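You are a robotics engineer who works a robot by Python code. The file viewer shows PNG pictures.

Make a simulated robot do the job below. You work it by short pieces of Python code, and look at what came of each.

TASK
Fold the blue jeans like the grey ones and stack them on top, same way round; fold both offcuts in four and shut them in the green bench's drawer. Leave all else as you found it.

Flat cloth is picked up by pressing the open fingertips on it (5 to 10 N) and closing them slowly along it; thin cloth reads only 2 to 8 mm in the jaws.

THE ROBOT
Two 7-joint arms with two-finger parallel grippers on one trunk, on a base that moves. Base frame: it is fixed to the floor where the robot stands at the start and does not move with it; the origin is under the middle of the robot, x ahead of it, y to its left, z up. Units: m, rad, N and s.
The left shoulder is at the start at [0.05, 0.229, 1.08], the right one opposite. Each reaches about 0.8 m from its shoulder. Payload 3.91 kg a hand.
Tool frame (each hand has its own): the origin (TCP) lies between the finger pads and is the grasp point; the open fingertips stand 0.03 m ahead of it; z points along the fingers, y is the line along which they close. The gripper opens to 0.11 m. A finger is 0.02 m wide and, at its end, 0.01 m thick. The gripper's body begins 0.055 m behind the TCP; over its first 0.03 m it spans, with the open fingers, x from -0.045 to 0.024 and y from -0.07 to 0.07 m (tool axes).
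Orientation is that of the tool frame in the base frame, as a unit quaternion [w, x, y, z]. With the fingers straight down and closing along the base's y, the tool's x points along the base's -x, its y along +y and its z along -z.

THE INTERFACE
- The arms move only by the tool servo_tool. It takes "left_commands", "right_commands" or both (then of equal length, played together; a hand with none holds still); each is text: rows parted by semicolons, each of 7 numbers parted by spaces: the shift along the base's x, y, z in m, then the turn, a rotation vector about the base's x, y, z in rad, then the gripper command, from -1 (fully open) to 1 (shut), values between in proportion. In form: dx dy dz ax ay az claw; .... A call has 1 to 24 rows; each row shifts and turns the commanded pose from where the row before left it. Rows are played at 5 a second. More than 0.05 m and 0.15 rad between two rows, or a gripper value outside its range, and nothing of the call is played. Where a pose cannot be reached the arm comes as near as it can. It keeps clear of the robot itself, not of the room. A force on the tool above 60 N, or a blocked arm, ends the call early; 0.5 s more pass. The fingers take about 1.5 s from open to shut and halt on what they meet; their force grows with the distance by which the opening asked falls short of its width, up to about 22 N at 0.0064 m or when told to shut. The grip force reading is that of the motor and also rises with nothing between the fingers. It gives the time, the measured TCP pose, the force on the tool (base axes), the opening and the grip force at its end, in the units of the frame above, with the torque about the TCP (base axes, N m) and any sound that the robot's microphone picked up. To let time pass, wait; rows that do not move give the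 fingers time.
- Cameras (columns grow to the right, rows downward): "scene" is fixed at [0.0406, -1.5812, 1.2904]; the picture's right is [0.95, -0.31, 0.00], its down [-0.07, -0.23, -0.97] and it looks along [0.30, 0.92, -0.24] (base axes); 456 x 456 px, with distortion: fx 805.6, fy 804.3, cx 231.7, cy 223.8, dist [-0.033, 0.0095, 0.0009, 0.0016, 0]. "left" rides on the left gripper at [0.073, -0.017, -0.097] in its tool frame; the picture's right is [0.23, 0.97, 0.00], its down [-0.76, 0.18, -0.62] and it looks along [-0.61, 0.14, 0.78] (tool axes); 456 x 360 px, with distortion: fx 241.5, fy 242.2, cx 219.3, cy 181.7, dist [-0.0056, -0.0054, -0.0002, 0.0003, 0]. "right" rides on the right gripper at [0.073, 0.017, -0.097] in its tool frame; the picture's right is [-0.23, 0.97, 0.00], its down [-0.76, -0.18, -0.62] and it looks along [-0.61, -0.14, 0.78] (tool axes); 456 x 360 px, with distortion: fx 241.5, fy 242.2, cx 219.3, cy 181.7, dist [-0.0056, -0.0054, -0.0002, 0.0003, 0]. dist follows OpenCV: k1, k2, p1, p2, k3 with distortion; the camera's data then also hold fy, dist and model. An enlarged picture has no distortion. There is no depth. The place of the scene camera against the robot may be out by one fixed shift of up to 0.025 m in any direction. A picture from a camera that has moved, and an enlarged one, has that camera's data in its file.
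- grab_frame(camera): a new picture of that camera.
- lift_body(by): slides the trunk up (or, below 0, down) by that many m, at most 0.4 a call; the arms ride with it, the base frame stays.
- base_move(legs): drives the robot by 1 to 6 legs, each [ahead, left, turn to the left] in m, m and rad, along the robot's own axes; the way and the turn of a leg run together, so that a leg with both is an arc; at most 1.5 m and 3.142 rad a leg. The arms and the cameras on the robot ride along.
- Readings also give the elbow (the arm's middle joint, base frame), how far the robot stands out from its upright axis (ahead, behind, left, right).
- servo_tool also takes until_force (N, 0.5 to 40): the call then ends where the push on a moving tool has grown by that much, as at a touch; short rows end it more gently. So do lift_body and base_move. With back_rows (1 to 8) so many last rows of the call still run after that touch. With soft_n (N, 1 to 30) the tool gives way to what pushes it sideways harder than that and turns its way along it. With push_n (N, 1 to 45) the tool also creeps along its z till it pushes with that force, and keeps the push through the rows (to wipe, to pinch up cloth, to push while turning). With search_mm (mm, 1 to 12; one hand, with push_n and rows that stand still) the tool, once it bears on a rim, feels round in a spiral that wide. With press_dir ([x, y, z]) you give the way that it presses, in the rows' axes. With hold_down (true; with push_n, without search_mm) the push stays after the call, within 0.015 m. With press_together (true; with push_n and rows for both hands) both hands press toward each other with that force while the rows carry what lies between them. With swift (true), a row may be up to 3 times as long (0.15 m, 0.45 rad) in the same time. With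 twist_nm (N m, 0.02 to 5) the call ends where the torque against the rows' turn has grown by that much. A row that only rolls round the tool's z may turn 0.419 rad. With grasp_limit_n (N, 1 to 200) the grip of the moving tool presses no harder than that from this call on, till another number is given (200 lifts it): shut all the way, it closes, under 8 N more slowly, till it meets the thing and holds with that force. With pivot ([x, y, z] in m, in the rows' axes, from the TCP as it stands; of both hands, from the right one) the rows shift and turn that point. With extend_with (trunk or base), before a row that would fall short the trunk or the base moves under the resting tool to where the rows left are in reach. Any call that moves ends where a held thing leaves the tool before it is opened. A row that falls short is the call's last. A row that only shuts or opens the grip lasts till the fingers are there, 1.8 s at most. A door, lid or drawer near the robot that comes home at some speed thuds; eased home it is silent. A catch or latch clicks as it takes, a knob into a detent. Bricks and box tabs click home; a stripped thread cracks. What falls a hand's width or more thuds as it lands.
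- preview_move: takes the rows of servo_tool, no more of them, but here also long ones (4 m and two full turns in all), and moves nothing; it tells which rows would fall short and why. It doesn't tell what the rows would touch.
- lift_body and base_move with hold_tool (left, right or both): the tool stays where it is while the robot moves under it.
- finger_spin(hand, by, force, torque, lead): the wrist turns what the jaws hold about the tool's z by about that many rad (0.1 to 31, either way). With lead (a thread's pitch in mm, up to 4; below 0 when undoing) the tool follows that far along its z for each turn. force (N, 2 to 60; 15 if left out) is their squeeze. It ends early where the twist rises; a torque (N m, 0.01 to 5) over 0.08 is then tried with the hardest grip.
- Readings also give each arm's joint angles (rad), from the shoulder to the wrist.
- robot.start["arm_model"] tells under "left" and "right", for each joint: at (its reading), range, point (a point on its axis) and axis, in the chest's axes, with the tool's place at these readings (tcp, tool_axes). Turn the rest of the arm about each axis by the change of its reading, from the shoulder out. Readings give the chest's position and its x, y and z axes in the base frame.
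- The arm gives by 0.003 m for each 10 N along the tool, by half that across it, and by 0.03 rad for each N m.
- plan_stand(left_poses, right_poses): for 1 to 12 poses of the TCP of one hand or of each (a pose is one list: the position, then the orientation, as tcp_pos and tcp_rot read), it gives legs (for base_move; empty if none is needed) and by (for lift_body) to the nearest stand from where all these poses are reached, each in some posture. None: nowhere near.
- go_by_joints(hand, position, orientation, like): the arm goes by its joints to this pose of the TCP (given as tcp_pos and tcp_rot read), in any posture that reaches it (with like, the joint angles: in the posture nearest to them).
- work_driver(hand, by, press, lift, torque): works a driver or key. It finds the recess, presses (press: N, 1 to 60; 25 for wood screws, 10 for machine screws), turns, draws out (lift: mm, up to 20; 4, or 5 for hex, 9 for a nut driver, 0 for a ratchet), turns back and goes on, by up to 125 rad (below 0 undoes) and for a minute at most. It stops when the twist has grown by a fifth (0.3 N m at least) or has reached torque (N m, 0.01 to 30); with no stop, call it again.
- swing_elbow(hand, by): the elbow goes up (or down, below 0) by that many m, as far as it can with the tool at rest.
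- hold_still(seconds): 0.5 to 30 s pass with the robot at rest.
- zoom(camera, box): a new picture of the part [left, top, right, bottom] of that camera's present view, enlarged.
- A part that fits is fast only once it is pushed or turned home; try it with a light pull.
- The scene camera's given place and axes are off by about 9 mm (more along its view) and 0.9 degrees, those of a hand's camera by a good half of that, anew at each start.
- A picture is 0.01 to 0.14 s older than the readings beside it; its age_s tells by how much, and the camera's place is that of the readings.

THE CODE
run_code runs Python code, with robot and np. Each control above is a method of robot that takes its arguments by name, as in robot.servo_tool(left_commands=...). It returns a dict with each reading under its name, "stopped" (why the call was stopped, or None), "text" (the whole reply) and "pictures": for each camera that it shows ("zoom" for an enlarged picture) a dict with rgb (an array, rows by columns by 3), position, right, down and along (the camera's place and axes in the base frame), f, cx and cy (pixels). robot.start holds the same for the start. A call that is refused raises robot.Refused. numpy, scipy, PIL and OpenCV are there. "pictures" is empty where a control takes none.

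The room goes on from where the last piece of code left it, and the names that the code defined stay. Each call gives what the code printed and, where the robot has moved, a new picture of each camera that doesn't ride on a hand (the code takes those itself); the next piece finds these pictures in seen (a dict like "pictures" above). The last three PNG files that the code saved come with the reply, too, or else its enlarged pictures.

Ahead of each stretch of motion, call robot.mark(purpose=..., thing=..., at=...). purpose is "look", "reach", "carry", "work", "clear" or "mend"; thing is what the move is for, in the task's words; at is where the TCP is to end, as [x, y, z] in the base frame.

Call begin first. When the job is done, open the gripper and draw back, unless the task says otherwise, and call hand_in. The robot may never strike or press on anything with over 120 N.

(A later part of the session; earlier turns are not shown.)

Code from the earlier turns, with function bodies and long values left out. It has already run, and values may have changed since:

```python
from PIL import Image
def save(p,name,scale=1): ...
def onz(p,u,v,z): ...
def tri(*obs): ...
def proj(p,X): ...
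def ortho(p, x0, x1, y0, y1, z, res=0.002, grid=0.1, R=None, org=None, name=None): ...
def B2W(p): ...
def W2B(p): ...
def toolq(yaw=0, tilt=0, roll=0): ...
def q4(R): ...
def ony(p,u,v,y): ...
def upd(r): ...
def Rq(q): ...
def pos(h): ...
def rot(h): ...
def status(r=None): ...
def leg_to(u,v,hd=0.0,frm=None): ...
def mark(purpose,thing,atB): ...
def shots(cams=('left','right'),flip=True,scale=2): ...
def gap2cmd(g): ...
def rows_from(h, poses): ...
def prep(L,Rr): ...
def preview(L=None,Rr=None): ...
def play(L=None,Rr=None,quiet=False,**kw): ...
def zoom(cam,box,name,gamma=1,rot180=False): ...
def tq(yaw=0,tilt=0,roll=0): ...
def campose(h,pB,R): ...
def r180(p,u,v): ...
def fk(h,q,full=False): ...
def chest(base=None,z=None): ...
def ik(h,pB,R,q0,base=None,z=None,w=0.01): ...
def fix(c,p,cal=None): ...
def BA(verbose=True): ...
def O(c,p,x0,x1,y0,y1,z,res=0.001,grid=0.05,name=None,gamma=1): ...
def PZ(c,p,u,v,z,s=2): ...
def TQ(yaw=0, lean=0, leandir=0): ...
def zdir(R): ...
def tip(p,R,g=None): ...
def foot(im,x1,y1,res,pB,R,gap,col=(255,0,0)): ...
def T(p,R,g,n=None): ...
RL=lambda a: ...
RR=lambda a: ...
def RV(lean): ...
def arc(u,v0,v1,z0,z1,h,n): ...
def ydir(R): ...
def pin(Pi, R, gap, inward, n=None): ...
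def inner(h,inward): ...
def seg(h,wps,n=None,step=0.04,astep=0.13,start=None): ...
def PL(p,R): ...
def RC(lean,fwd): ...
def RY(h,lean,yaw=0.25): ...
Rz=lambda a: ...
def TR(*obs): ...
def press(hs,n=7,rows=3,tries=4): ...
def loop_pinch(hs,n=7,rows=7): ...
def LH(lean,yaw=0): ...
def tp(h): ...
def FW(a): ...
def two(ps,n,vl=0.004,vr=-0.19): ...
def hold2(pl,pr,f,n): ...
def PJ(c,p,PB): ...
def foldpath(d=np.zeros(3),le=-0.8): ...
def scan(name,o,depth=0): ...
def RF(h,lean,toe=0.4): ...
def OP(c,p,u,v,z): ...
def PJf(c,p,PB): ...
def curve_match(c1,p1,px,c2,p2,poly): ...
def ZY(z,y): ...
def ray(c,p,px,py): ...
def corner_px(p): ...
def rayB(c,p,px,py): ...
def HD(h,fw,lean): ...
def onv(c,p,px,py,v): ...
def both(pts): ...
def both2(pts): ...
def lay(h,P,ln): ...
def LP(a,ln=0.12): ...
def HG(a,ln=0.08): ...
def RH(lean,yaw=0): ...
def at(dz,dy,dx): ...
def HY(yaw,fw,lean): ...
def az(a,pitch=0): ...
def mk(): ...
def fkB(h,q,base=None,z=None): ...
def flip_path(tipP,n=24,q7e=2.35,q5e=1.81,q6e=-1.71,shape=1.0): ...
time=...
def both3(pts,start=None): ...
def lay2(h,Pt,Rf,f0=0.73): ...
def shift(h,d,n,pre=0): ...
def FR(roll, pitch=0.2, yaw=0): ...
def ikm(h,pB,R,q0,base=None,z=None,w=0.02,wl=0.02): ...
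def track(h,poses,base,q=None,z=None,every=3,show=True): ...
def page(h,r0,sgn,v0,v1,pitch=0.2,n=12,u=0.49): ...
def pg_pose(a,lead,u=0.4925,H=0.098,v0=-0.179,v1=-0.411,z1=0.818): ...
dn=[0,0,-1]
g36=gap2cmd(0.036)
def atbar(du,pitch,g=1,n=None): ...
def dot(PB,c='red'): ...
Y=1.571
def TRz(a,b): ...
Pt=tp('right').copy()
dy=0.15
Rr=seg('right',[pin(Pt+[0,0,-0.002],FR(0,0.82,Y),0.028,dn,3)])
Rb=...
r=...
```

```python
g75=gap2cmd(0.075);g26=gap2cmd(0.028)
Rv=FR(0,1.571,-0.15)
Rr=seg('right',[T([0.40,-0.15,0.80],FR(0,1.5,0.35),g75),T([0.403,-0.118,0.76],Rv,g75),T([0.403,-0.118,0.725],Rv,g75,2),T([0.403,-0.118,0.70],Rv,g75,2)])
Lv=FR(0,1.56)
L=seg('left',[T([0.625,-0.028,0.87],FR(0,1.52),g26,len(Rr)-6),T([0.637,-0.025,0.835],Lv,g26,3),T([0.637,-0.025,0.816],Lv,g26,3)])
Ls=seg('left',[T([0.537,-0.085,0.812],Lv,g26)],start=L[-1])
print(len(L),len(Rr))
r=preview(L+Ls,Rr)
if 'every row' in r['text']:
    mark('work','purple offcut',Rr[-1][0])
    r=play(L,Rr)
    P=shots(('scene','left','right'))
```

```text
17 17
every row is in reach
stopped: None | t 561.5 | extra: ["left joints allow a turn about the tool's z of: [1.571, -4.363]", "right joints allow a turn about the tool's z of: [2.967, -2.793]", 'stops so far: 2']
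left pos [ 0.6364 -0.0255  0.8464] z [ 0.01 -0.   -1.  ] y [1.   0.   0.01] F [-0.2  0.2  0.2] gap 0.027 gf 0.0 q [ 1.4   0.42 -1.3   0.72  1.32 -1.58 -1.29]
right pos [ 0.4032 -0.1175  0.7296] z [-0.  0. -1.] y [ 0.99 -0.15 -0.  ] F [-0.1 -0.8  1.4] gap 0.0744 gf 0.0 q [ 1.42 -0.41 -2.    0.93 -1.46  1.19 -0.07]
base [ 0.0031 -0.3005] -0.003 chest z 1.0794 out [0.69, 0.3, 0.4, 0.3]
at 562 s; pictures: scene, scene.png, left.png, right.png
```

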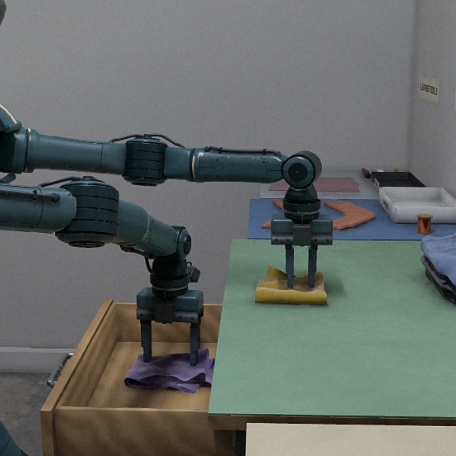

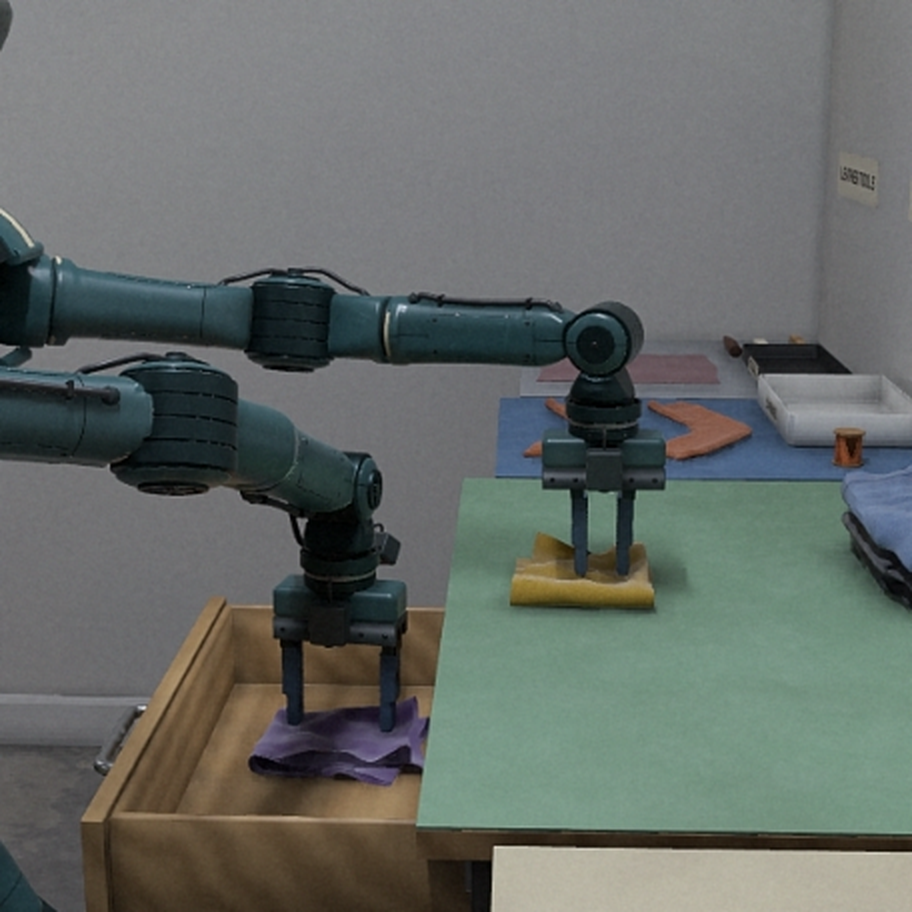

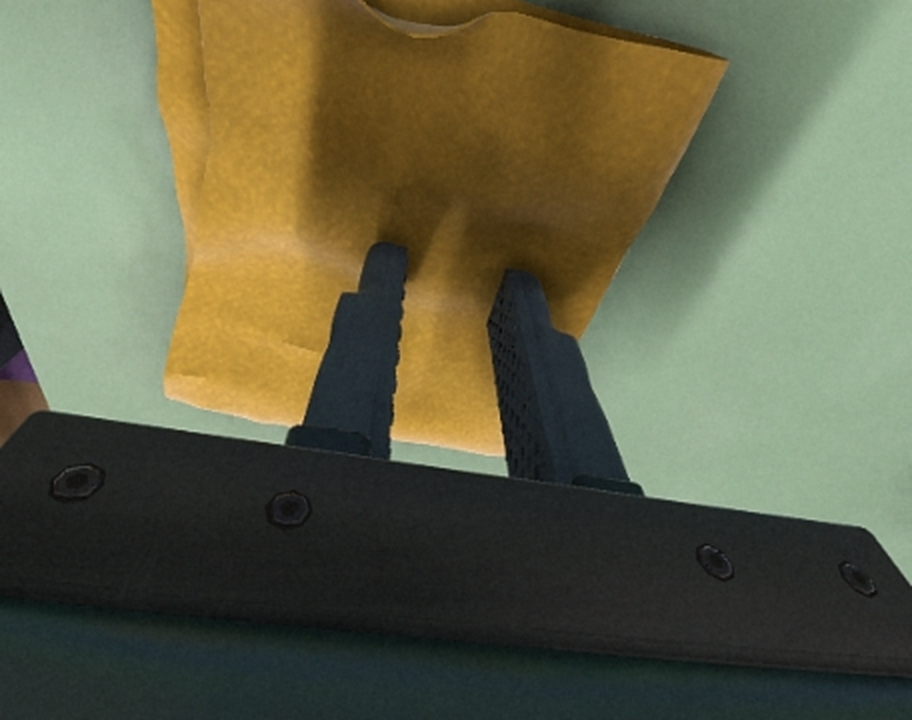

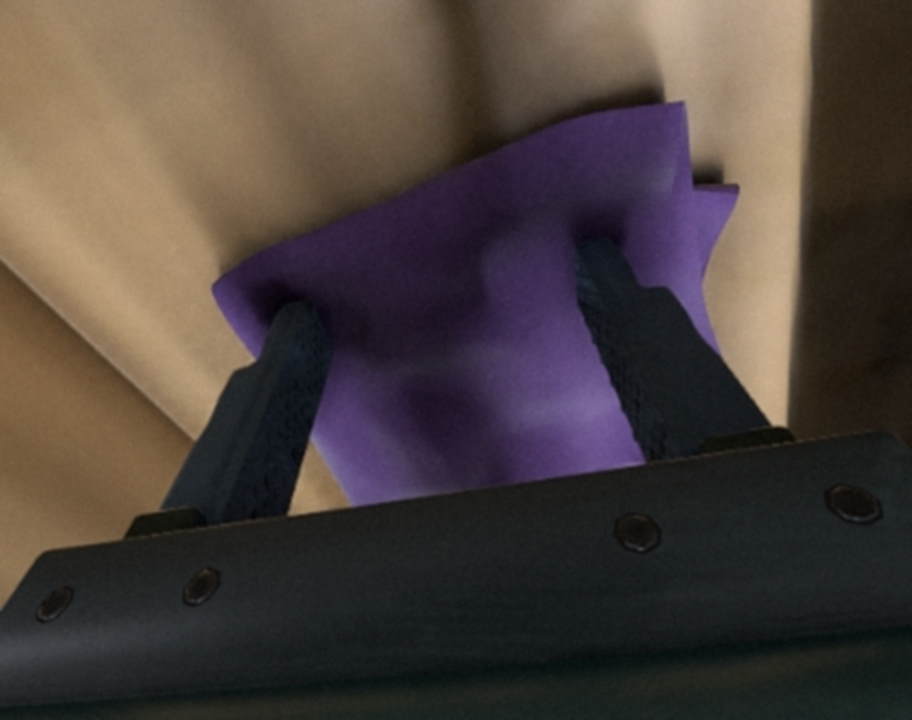

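```python
W={h:seg(h,[(None,None,None,6)]) for h in('left','right')}
r=play(W['left'],W['right'],push_n=6,press_dir=[0,0,-1])
print(tp('left'),tp('right'))
mark('clear','purple offcut',[0.40,-0.25,0.86])
Rr=seg('right',[(pos('right')+[0,0,0.03],None,None,2),T([0.40,-0.14,0.79],FR(0,1.5,0.0),None,2),T([0.39,-0.25,0.85],FR(0,1.35,0.1),gap2cmd(0.05),3)])
r=play(None,Rr);time.sleep(0.8)
P=shots(('left','right'))
z1=zoom('scene',[110,300,240,430],'z1.png',0.5)
```

```text
stopped: None | t 563.1 | extra: ["left joints allow a turn about the tool's z of: [1.571, -4.363]", "right joints allow a turn about the tool's z of: [2.967, -2.793]", 'stops so far: 2']
left pos [ 0.6366 -0.0258  0.8356] z [ 0.01 -0.   -1.  ] y [1.   0.01 0.01] F [-0.3  0.6  6. ] gap 0.027 gf 0.6 q [ 1.39  0.41 -1.3   0.71  1.31 -1.56 -1.29]
right pos [ 0.4031 -0.117   0.7272] z [-0.  0. -1.] y [ 0.99 -0.15 -0.  ] F [ 0.8 -1.1  5.3] gap 0.0742 gf 0.1 q [ 1.41 -0.42 -2.01  0.92 -1.46  1.19 -0.07]
base [ 0.0031 -0.3005] -0.003 chest z 1.0794 out [0.69, 0.3, 0.4, 0.3]
[ 0.637  -0.0259  0.8056] [ 0.4031 -0.1169  0.6972]
stopped: None | t 565.1 | extra: ["right joints allow a turn about the tool's z of: [2.967, -2.967]", 'stops so far: 2']
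left pos [ 0.6367 -0.0258  0.8356] z [ 0.01 -0.   -1.  ] y [1.   0.   0.01] F [-0.8  0.4  6.3] gap 0.027 gf 0.1 q [ 1.39  0.41 -1.3   0.7   1.31 -1.56 -1.29]
right pos [ 0.3828 -0.2514  0.8784] z [ 0.23  0.02 -0.97] y [0.97 0.1  0.23] F [-0.5 -1.9 -1.3] gap 0.0498 gf 0.1 q [ 1.88  0.09 -1.9   1.86 -1.59  1.21  0.09]
base [ 0.0031 -0.3005] -0.003 chest z 1.0793 out [0.69, 0.3, 0.4, 0.3]
at 565 s; pictures: scene, left.png, right.png, z1.png
```

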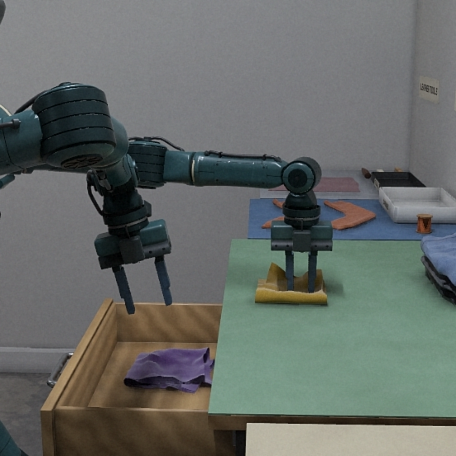

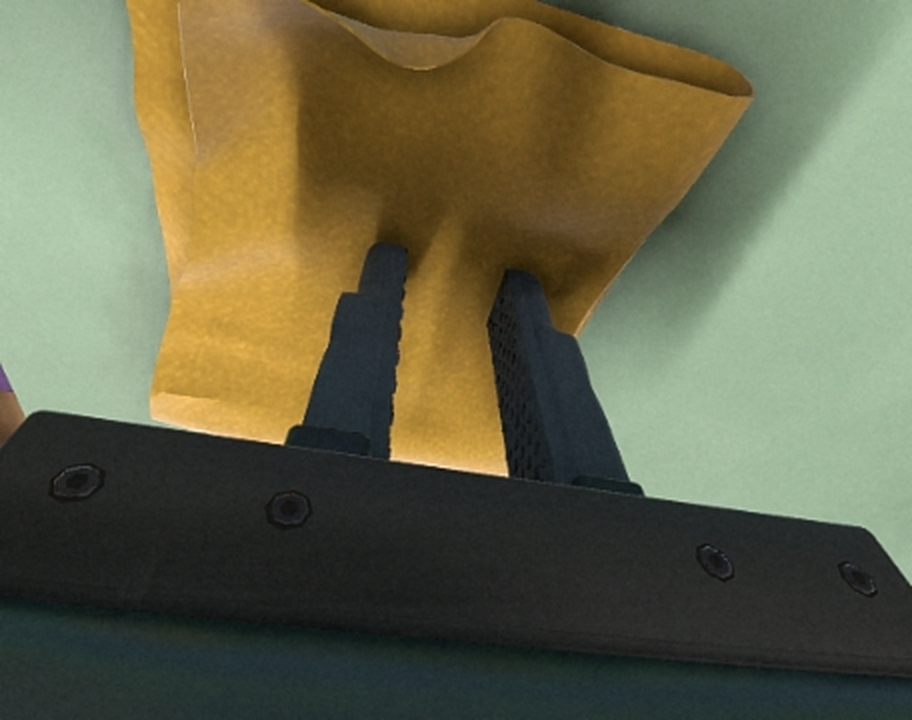

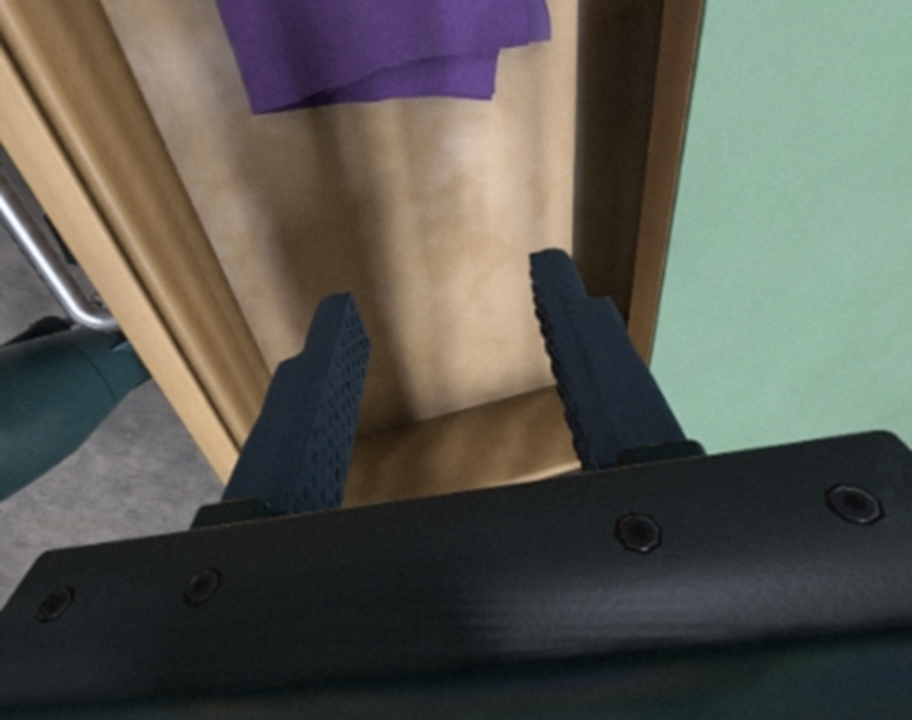

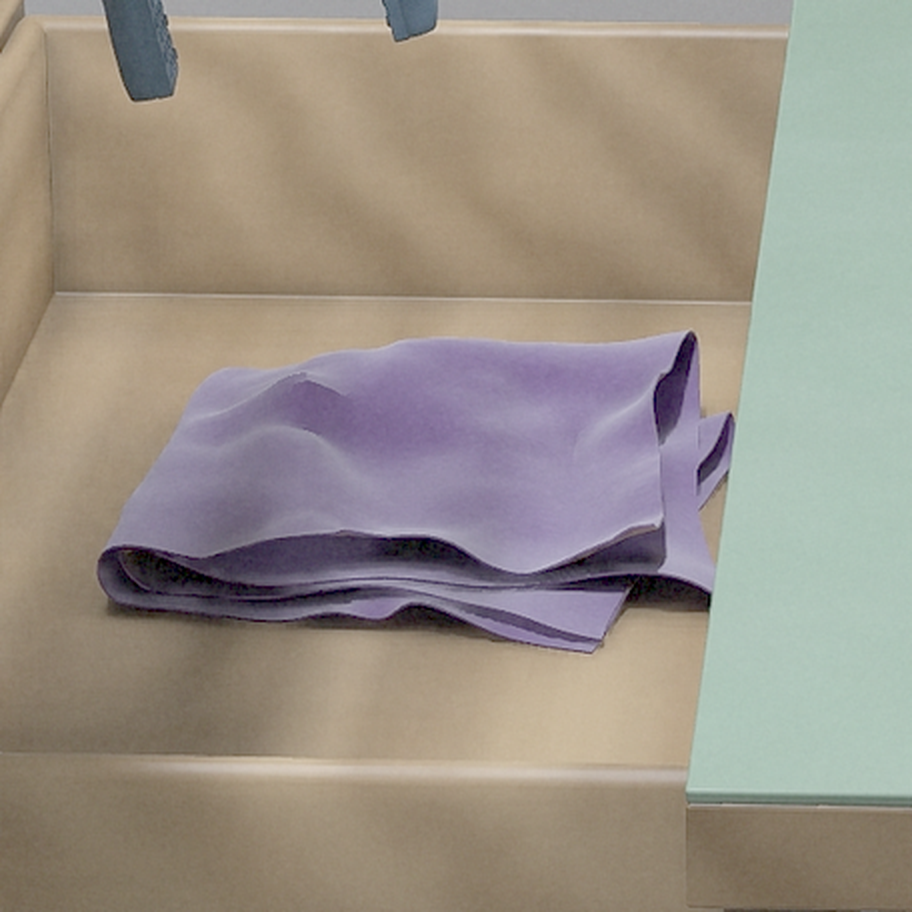

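```python
mark('carry','yellow offcut',[0.537,-0.085,0.836])
r=play(shift('left',[-0.04,-0.024,0],4,1),None,push_n=4,press_dir=[0,0,-1])
P=shots(('left',))
z1=zoom('scene',[215,235,335,355],'z1.png',0.7)
```

```text
stopped: None | t 566.6 | extra: ["left joints allow a turn about the tool's z of: [1.92, -4.189]", 'stops so far: 2']
left pos [ 0.5979 -0.0492  0.8359] z [ 0.01  0.   -1.  ] y [1.   0.01 0.01] F [0.4 0.7 3.8] gap 0.027 gf 0.0 q [ 1.33  0.54 -1.28  1.06  1.31 -1.6  -1.08]
right pos [ 0.3827 -0.2514  0.8773] z [ 0.22  0.02 -0.97] y [0.97 0.1  0.22] F [-0.4 -1.6 -1.3] gap 0.0498 gf 0.0 q [ 1.88  0.09 -1.91  1.86 -1.59  1.21  0.09]
base [ 0.0031 -0.3005] -0.003 chest z 1.0793 out [0.65, 0.3, 0.44, 0.3]
at 567 s; pictures: scene, left.png, z1.png
```

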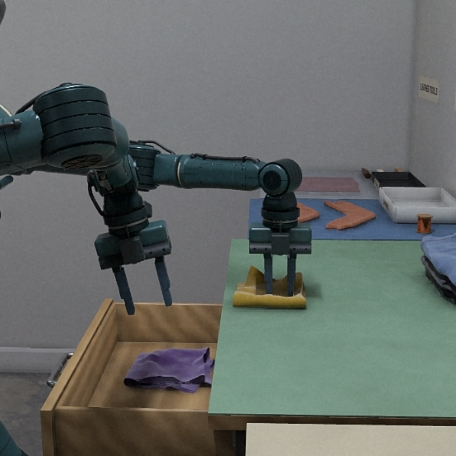

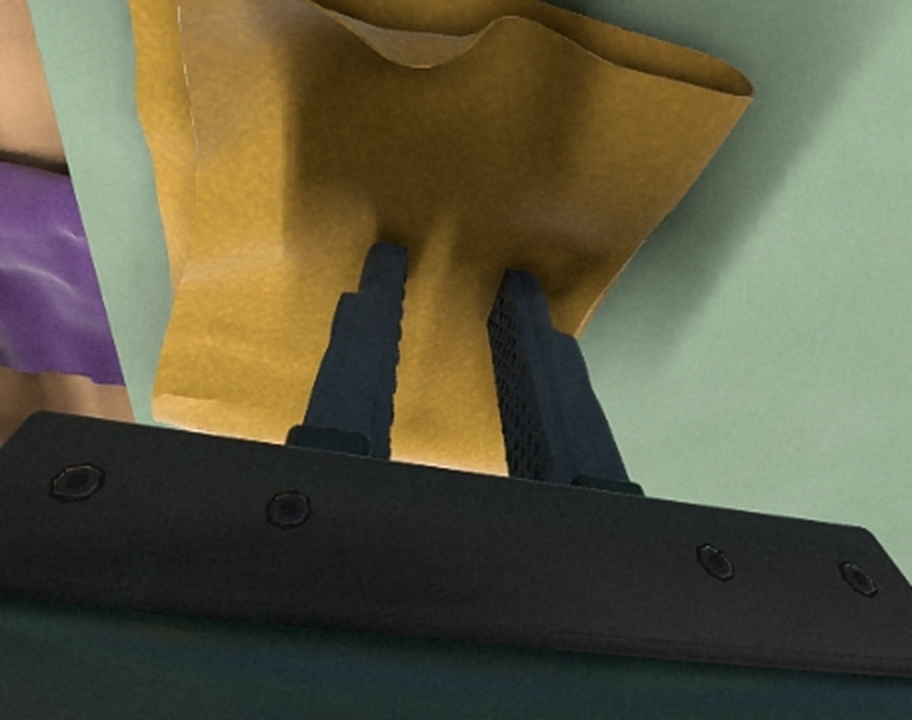

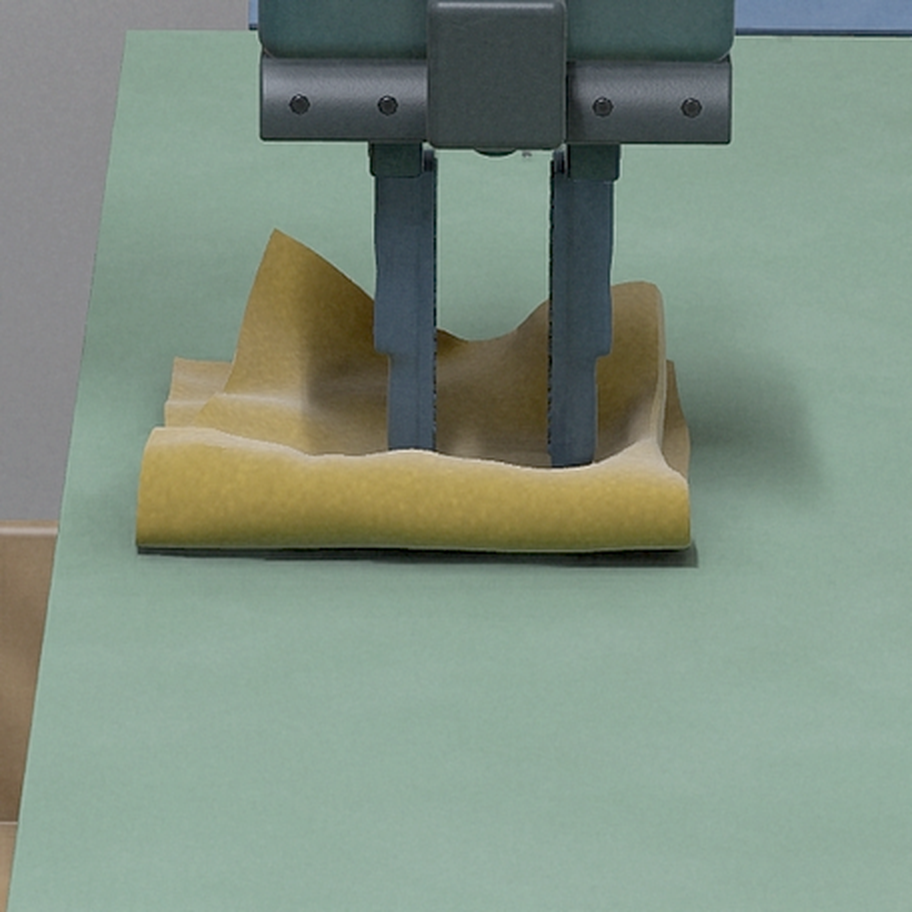

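```python
r=play(shift('left',[-0.063,-0.037,0],6,0),None,push_n=4,press_dir=[0,0,-1])
g8=gap2cmd(0.08);Rp=FR(0,0.4)
L=seg('left',[(pos('left')+[0,0,0.03],None,None,2),T([0.51,-0.09,0.885],FR(0,1.35),g36,2),T([0.425,-0.098,0.885],FR(0,0.85),g8),T([0.418,-0.10,0.825],Rp,g8)])
Rr=seg('right',[T([0.40,-0.40,0.94],HD('right',0.25,0.35),None,5),T([0.41,-0.50,0.98],HD('right',0.25,0.6),None,5)])
r=preview(L,Rr)
track('left',L,None)
if 'every row' in r['text']:
    mark('reach','yellow offcut',L[-1][0])
    r=play(L,Rr);time.sleep(0.5)
    P=shots(('scene','left','right'))
```

```text
stopped: None | t 568.3 | extra: ["left joints allow a turn about the tool's z of: [2.094, -4.014]", 'stops so far: 2']
left pos [ 0.5347 -0.0865  0.8356] z [ 0.01  0.   -1.  ] y [1.   0.   0.01] F [0.6 0.7 3.9] gap 0.027 gf 0.1 q [ 1.26  0.65 -1.27  1.45  1.31 -1.64 -0.82]
right pos [ 0.3827 -0.2514  0.8773] z [ 0.22  0.02 -0.97] y [0.97 0.1  0.22] F [-0.3 -1.5 -1.3] gap 0.0498 gf 0.1 q [ 1.88  0.09 -1.91  1.86 -1.59  1.21  0.09]
base [ 0.0031 -0.3005] -0.003 chest z 1.0793 out [0.59, 0.3, 0.47, 0.3]
left hand would fall short: row 9, 10, 11, 12 (row 9: joint 4 at its end (1 is at the shoulder); short by 0.013 m and 0.087 rad; another posture of the arm reaches the last pose; with extend_with the robot looks for a place from which the rows are in reach)
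   0 [ 1.33  0.67 -1.32  1.46  1.36 -1.64 -0.81] 0.0 0.0 dq 0.07 [0.3  0.11 1.02]
   3 [ 1.44  0.83 -1.33  1.81  1.33 -1.6  -0.62] 0.0 0.0 dq 0.16 [0.28 0.14 1.05]
   6 [ 1.33  1.05 -1.36  2.36  0.92 -1.49 -0.28] 0.0 0.0 dq 0.17 [0.22 0.19 1.04]
   9 [ 1.21  1.07 -1.67  2.49  0.19 -1.43  0.02] 0.0171 0.019 dq 0.3 [0.21 0.19 1.02]
   11 [ 1.04  1.06 -1.87  2.48 -0.39 -1.47  0.2 ] 0.0 0.0 dq 0.25 [0.2  0.19 0.99]
at 568 s; pictures: scene
```

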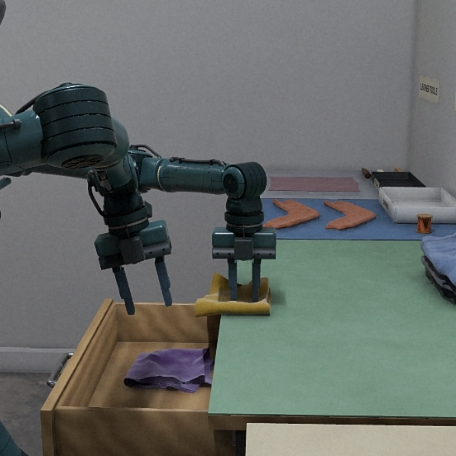

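```python
L=seg('left',[(pos('left')+[0,0,0.03],None,None,2),T([0.51,-0.09,0.88],FR(0,1.4),g36,2),T([0.44,-0.10,0.862],FR(0,1.12),gap2cmd(0.06)),T([0.425,-0.102,0.825],FR(0,0.72),g8),T([0.428,-0.102,0.812],Rp,g8)])
r=preview(L,Rr)
track('left',L,None,every=2)
if 'every row' in r['text']:
    mark('reach','yellow offcut',L[-1][0])
    r=play(L,Rr);time.sleep(0.5)
    P=shots(('scene','left','right'))
```

```text
every row is in reach
   0 [ 1.33  0.67 -1.32  1.46  1.36 -1.64 -0.81] 0.0 0.0 dq 0.07 [0.3  0.11 1.02]
   2 [ 1.42  0.75 -1.37  1.62  1.4  -1.62 -0.72] 0.0 0.0 dq 0.15 [0.29 0.12 1.05]
   4 [ 1.42  0.89 -1.36  1.95  1.29 -1.56 -0.53] 0.0 0.0 dq 0.19 [0.26 0.16 1.05]
   6 [ 1.34  1.   -1.39  2.28  1.04 -1.5  -0.31] 0.0 0.0 dq 0.16 [0.23 0.18 1.04]
   8 [ 1.23  1.05 -1.47  2.41  0.68 -1.44 -0.17] 0.0 0.0 dq 0.19 [0.22 0.19 1.02]
   10 [ 1.09  1.07 -1.58  2.48  0.24 -1.42 -0.03] 0.0 0.0 dq 0.23 [0.2  0.19 1.  ]
   12 [ 0.96  1.07 -1.67  2.46 -0.2  -1.41  0.09] 0.0 0.0 dq 0.22 [0.19 0.19 0.98]
   13 [ 0.89  1.05 -1.72  2.42 -0.41 -1.42  0.15] 0.0 0.0 dq 0.21 [0.19 0.19 0.97]
stopped: None | t 571.5 | extra: ["left joints allow a turn about the tool's z of: [3.665, -4.363]", "right joints allow a turn about the tool's z of: [4.014, -2.094]", 'stops so far: 2']
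left pos [ 0.3991 -0.1015  0.8204] z [ 0.92 -0.   -0.39] y [ 0.39 -0.    0.92] F [-0.2  0.2  0.4] gap 0.0795 gf 0.0 q [ 0.75  1.05 -1.57  2.42 -0.43 -1.38  0.08]
right pos [ 0.4046 -0.5169  1.0041] z [ 0.2   0.57 -0.8 ] y [ 0.97 -0.    0.25] F [-0.8 -0.8 -0.9] gap 0.0498 gf 0.0 q [ 1.94  1.32 -1.71  2.1  -1.1   1.12 -0.9 ]
base [ 0.003  -0.3005] -0.003 chest z 1.0785 out [0.45, 0.3, 0.54, 0.59]
at 572 s; pictures: scene, scene.png, left.png, right.png
```

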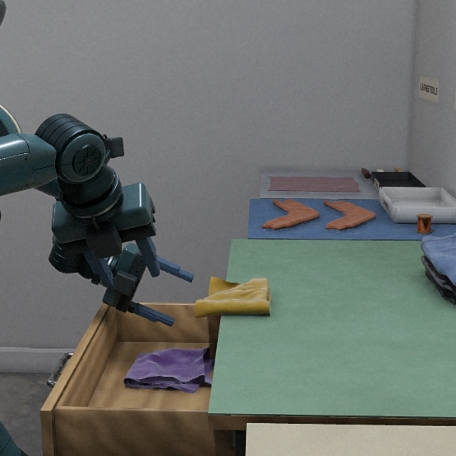

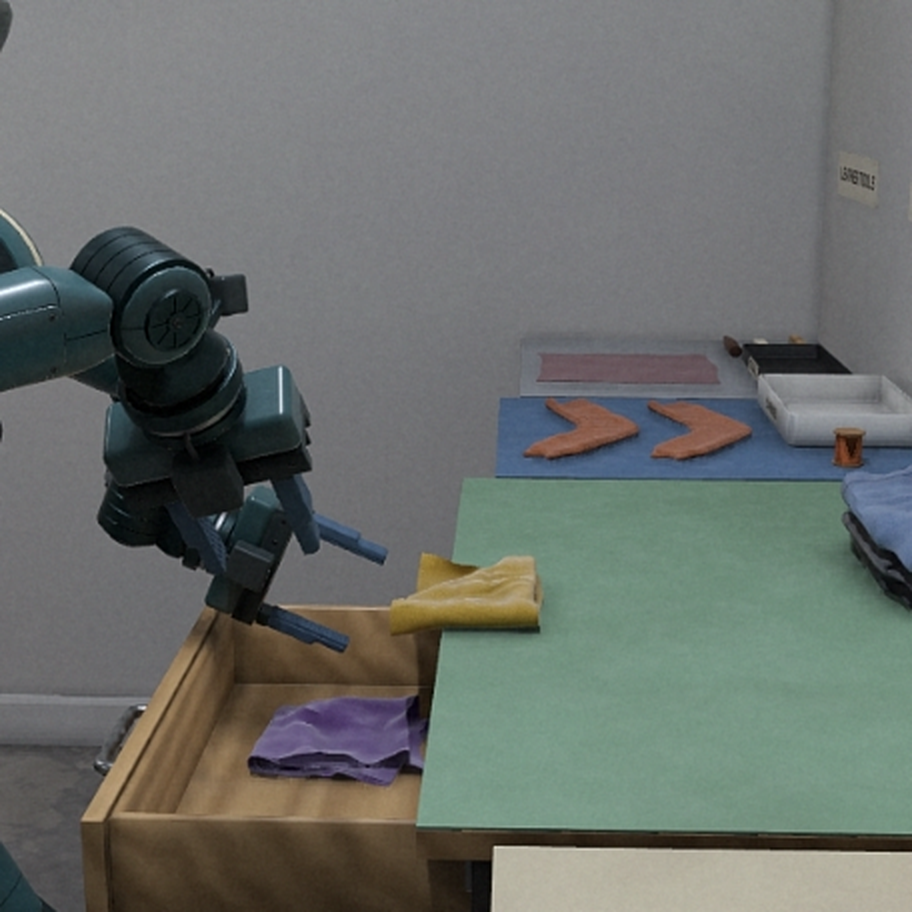

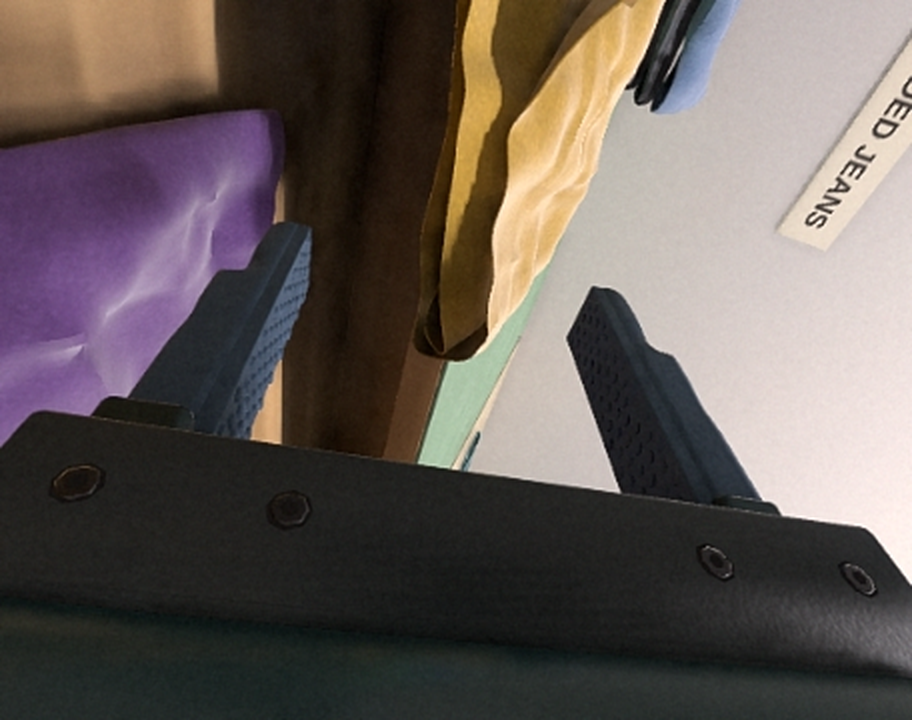

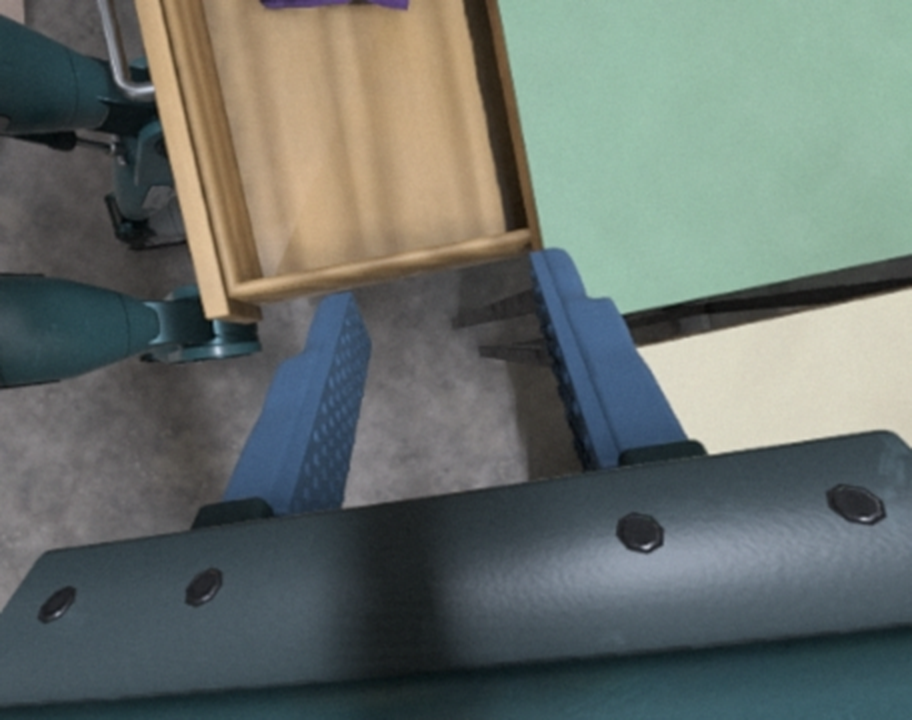

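```python
for nm,pxs in [('top',[(492,300),(498,200),(515,120),(560,30)]),('bot',[(420,300),(425,210),(448,110),(455,20)])]:
    for px in pxs:
        o,d=rayB('left',P['left'],*px)
        print(nm,px,[(o+d*(u-o[0])/d[0]).round(3) for u in(0.452,0.47)])
print('edge',PZ('left',P['left'],443,368,0.803),PZ('left',P['left'],420,460,0.803),PZ('scene',P['scene'],443,632,0.803),PZ('scene',P['scene'],455,555,0.803))
vg=-0.083
L=seg('left',[T([0.455,vg,0.811],Rp,gap2cmd(0.07),2),T([0.491,vg,0.808],Rp,gap2cmd(0.062),2),T([0.4915,vg,0.808],Rp,gap2cmd(0.03),3),T([0.492,vg,0.809],Rp,gap2cmd(0.014),2),(None,None,1,1),(None,None,1,1)])
L2=seg('left',[T([0.489,vg-0.002,0.835],FR(0,0.38,-0.03),1,2),T([0.475,vg-0.02,0.868],FR(0,0.36,-0.25),1,3)],start=L[-1])
L3=seg('left',[T([0.42,-0.20,0.875],FR(0,0.42,-0.95),1),T([0.39,-0.30,0.85],FR(0,0.5,-Y),1),T([0.385,-0.33,0.80],FR(0,0.58,-Y),1,3)],start=L2[-1])
L4=seg('left',[T([0.385,-0.325,0.76],FR(0,0.7,-Y),1),T([0.385,-0.285,0.71],FR(0,0.9,-Y),1)],start=L3[-1])
r=preview(L+L2+L3+L4)
track('left',L+L2+L3+L4,None,every=2)
```

```text
top (492, 300) [array([ 0.452, -0.117,  0.82 ]), array([ 0.47 , -0.127,  0.818])]
top (498, 200) [array([ 0.452, -0.084,  0.812]), array([ 0.47 , -0.09 ,  0.809])]
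top (515, 120) [array([ 0.452, -0.061,  0.81 ]), array([ 0.47 , -0.064,  0.806])]
top (560, 30) [array([ 0.452, -0.038,  0.815]), array([ 0.47 , -0.038,  0.812])]
bot (420, 300) [array([ 0.452, -0.129,  0.795]), array([ 0.47 , -0.14 ,  0.789])]
bot (425, 210) [array([ 0.452, -0.095,  0.789]), array([ 0.47 , -0.103,  0.783])]
bot (448, 110) [array([ 0.452, -0.064,  0.79 ]), array([ 0.47 , -0.068,  0.784])]
bot (455, 20) [array([ 0.452, -0.042,  0.787]), array([ 0.47 , -0.043,  0.78 ])]
edge [ 0.4867 -0.1826  0.803 ] [ 0.4979 -0.2665  0.803 ] [ 0.4979 -0.1607  0.803 ] [0.4949 0.0644 0.803 ]
every row is in reach
   0 [ 0.77  1.09 -1.55  2.39 -0.39 -1.32  0.09] 0.0 0.0 dq 0.06 [0.17 0.19 0.96]
   2 [ 0.82  1.08 -1.52  2.31 -0.32 -1.24  0.09] 0.0 0.0 dq 0.05 [0.17 0.19 0.97]
   4 [ 0.85  1.06 -1.51  2.25 -0.29 -1.2   0.08] 0.0 0.0 dq 0.0 [0.18 0.19 0.97]
   6 [ 0.85  1.06 -1.51  2.25 -0.29 -1.2   0.08] 0.0 0.0 dq 0.0 [0.18 0.19 0.97]
   8 [ 0.85  1.06 -1.51  2.25 -0.28 -1.2   0.07] 0.0 0.0 dq 0.0 [0.18 0.19 0.97]
   10 [ 0.85  1.06 -1.51  2.25 -0.28 -1.2   0.07] 0.0 0.0 dq 0.0 [0.18 0.19 0.97]
   12 [ 0.89  1.1  -1.49  2.31 -0.25 -1.19  0.04] 0.0 0.0 dq 0.03 [0.18 0.2  0.98]
   14 [ 0.93  1.19 -1.49  2.37 -0.22 -1.02 -0.01] 0.0 0.0 dq 0.09 [0.16 0.21 1.  ]
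   16 [ 0.97  1.26 -1.5   2.4  -0.17 -0.8  -0.09] 0.0 0.0 dq 0.13 [0.15 0.22 1.02]
   18 [ 1.04  1.29 -1.54  2.39 -0.05 -0.55 -0.24] 0.0 0.0 dq 0.12 [0.15 0.22 1.03]
   20 [ 1.22  1.28 -1.69  2.36  0.19 -0.33 -0.49] 0.0 0.0 dq 0.14 [0.15 0.22 1.04]
   22 [ 1.59  1.16 -2.05  2.28  0.42 -0.13 -0.69] 0.0 0.0 dq 0.2 [0.19 0.21 1.07]
   24 [ 1.8   0.93 -2.29  2.16  0.36  0.09 -0.6 ] 0.0 0.0 dq 0.12 [0.25 0.17 1.11]
   26 [ 1.78  0.74 -2.26  2.01  0.03  0.29 -0.29] 0.0 0.0 dq 0.17 [0.29 0.13 1.12]
   28 [ 1.69  0.66 -2.23  1.98 -0.13  0.2  -0.15] 0.0 0.0 dq 0.07 [0.31 0.11 1.1 ]
   30 [ 1.68  0.51 -2.33  1.91 -0.28  0.12  0.03] 0.0 0.0 dq 0.12 [0.33 0.07 1.1 ]
   32 [ 1.74  0.41 -2.5   1.88 -0.55  0.09  0.34] 0.0 0.0 dq 0.17 [0.34 0.04 1.11]
at 572 s; pictures: scene
```

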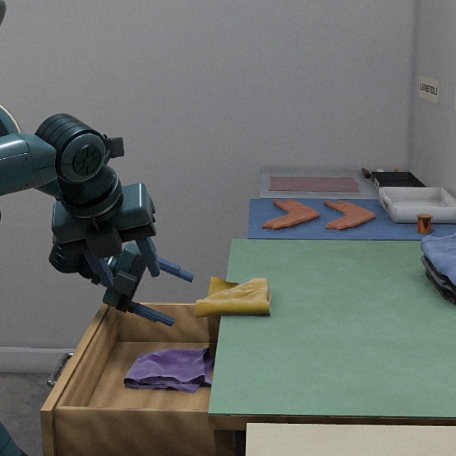

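```python
L=seg('left',[T([0.455,vg,0.804],Rp,gap2cmd(0.076),2),T([0.491,vg,0.802],Rp,gap2cmd(0.074),2),T([0.4915,vg,0.806],Rp,gap2cmd(0.034),3),T([0.4925,vg,0.809],Rp,gap2cmd(0.014),2),(None,None,1,1),(None,None,1,1)])
r=play(L)
z2=zoom('left',[150,0,320,220],'z2.png',0.7)
Image.open('z2.png').rotate(90,expand=True).save('z2.png')
z1=zoom('scene',[175,250,285,360],'z1.png',0.7)
```

```text
stopped: None | t 574.3 | extra: ["left joints allow a turn about the tool's z of: [3.665, -4.538]", 'stops so far: 2']
left pos [ 0.4651 -0.0837  0.8211] z [ 0.92  0.   -0.39] y [0.39 0.   0.92] F [-0.2 -0.1  0.7] gap 0.0034 gf 21.8 q [ 0.86  1.04 -1.51  2.25 -0.28 -1.21  0.07]
right pos [ 0.4046 -0.5169  1.004 ] z [ 0.2   0.57 -0.8 ] y [ 0.97 -0.    0.25] F [-0.5 -1.  -0.8] gap 0.0498 gf 0.1 q [ 1.93  1.32 -1.71  2.1  -1.1   1.12 -0.9 ]
base [ 0.0031 -0.3006] -0.003 chest z 1.0787 out [0.49, 0.3, 0.54, 0.59]
at 574 s; pictures: scene, z2.png, z1.png
```

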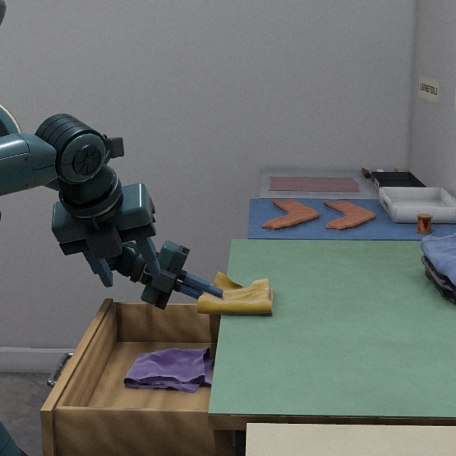

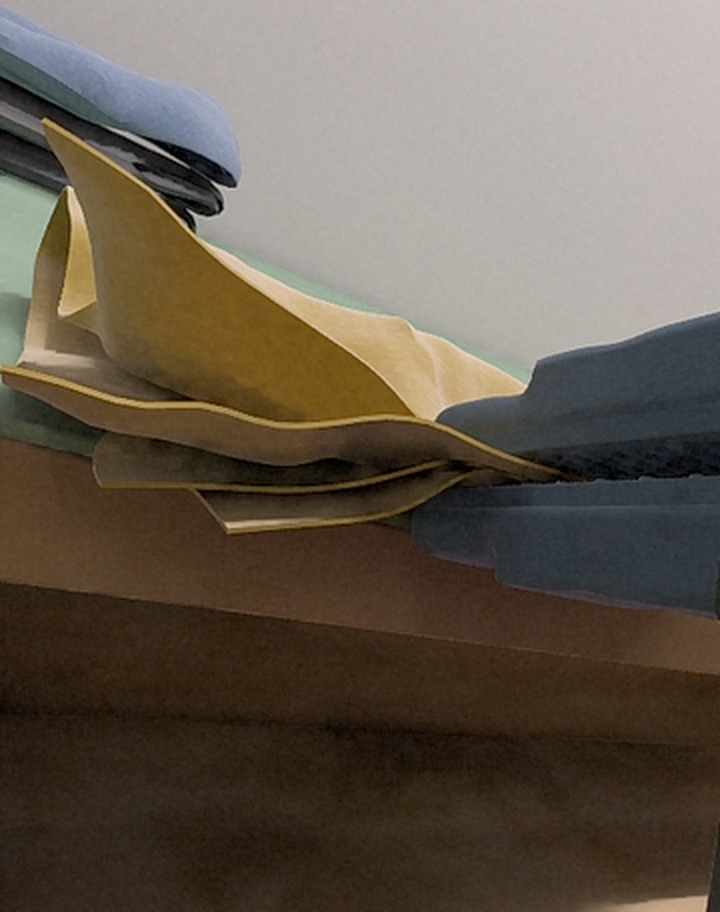

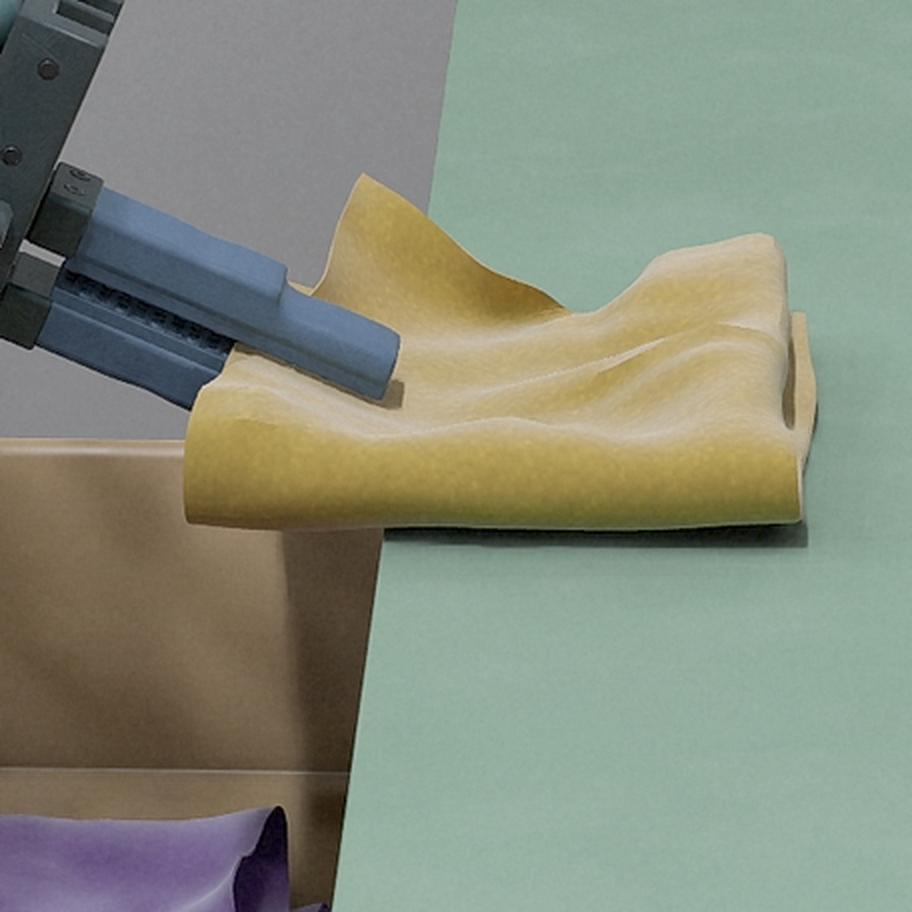

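```python
mark('carry','yellow offcut',[0.385,-0.27,0.73])
L2=seg('left',[T([0.489,vg-0.002,0.835],FR(0,0.36,-0.03),1,2),T([0.475,vg-0.02,0.872],FR(0,0.3,-0.25),1,3)])
L3=seg('left',[T([0.42,-0.20,0.875],FR(0,0.35,-0.95),1),T([0.39,-0.29,0.85],FR(0,0.42,-Y),1),T([0.385,-0.315,0.805],FR(0,0.5,-Y),1,3)],start=L2[-1])
r=preview(L2+L3)
if 'every row' in r['text']:
    r=play(L2)
    P=shots(('left',))
    z1=zoom('scene',[165,230,285,350],'z1.png',0.7)
```

```text
every row is in reach
stopped: None | t 575.8 | extra: ["left joints allow a turn about the tool's z of: [3.491, -4.887]", 'stops so far: 2']
left pos [ 0.447  -0.0954  0.8813] z [ 0.92 -0.24 -0.3 ] y [ 0.29 -0.07  0.96] F [-0.2  0.  -0.1] gap 0.0034 gf 21.7 q [ 0.91  1.23 -1.48  2.39 -0.31 -0.92  0.02]
right pos [ 0.4047 -0.5169  1.0039] z [ 0.2   0.57 -0.8 ] y [ 0.97 -0.    0.25] F [-0.7 -0.9 -0.7] gap 0.0498 gf 0.1 q [ 1.93  1.32 -1.71  2.1  -1.1   1.12 -0.9 ]
base [ 0.0031 -0.3006] -0.003 chest z 1.0787 out [0.48, 0.3, 0.57, 0.59]
at 576 s; pictures: scene, left.png, z1.png
```

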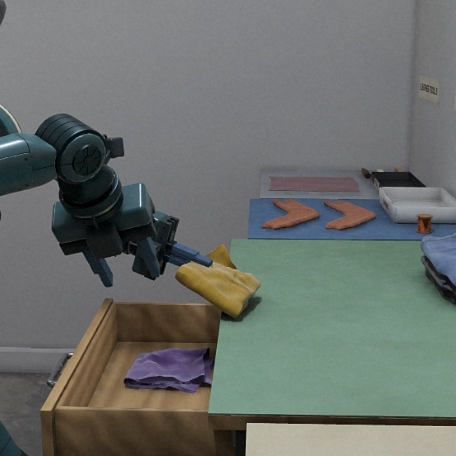

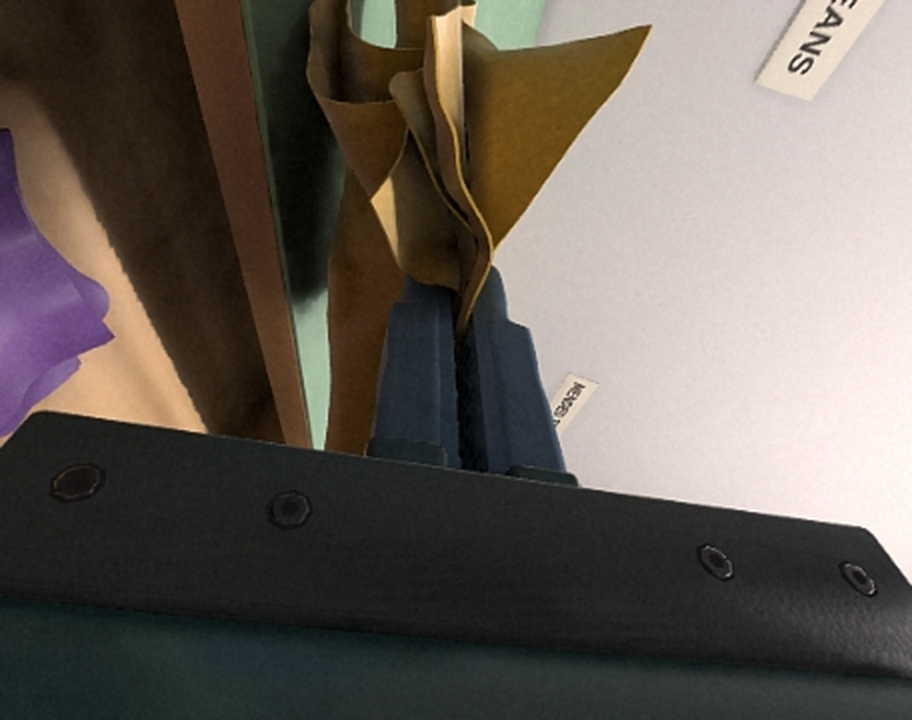

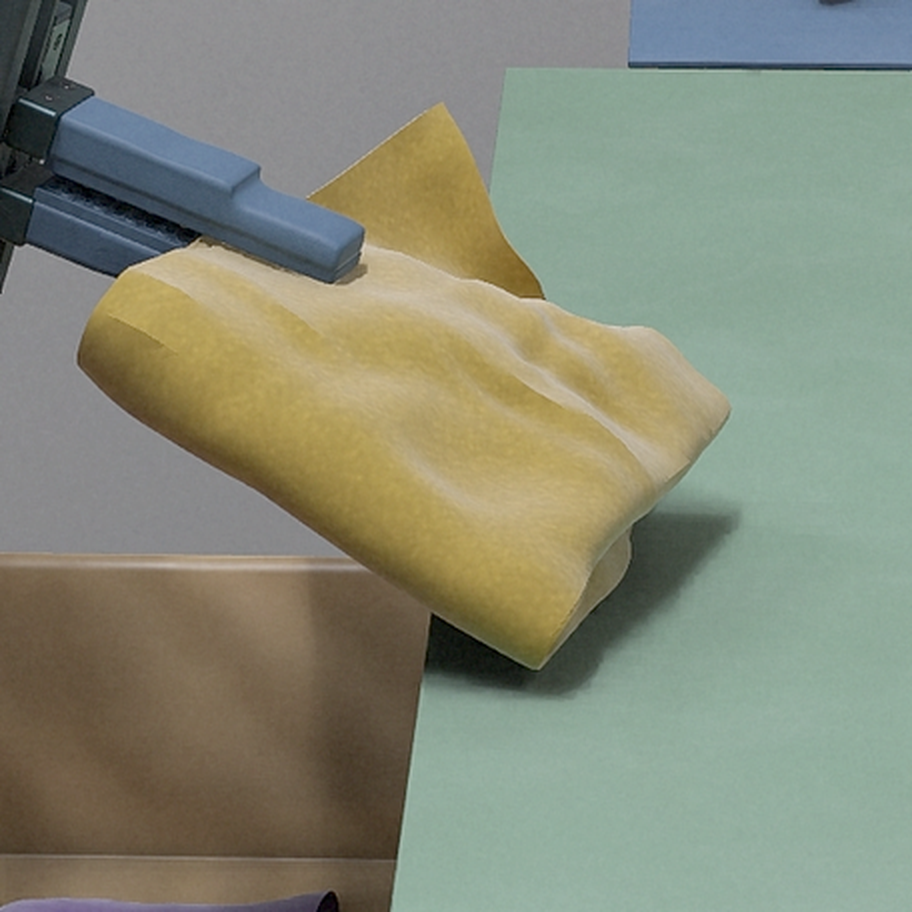

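```python
L3=seg('left',[T([0.42,-0.20,0.882],FR(0,0.35,-0.95),1),T([0.392,-0.29,0.855],FR(0,0.42,-Y),1),T([0.387,-0.325,0.80],FR(0,0.5,-Y),1,3)])
r=preview(L3)
if 'every row' in r['text']:
    r=play(L3);time.sleep(0.8)
    P=shots(('scene','left','right'))
```

```text
every row is in reach
stopped: None | t 579.4 | extra: ["left joints allow a turn about the tool's z of: [3.665, -4.189]", 'stops so far: 2']
left pos [ 0.388  -0.2994  0.8144] z [-0.   -0.88 -0.48] y [ 0.   -0.48  0.88] F [0.2 0.3 0.1] gap 0.0034 gf 21.4 q [ 1.62  0.63 -2.23  1.92  0.21  0.23 -0.53]
right pos [ 0.4046 -0.5168  1.004 ] z [ 0.2   0.57 -0.8 ] y [ 0.97 -0.    0.25] F [-0.8 -1.5 -0.4] gap 0.0498 gf 0.0 q [ 1.93  1.32 -1.71  2.1  -1.1   1.12 -0.9 ]
base [ 0.0031 -0.3006] -0.003 chest z 1.0788 out [0.48, 0.3, 0.47, 0.59]
at 580 s; pictures: scene, scene.png, left.png, right.png
```

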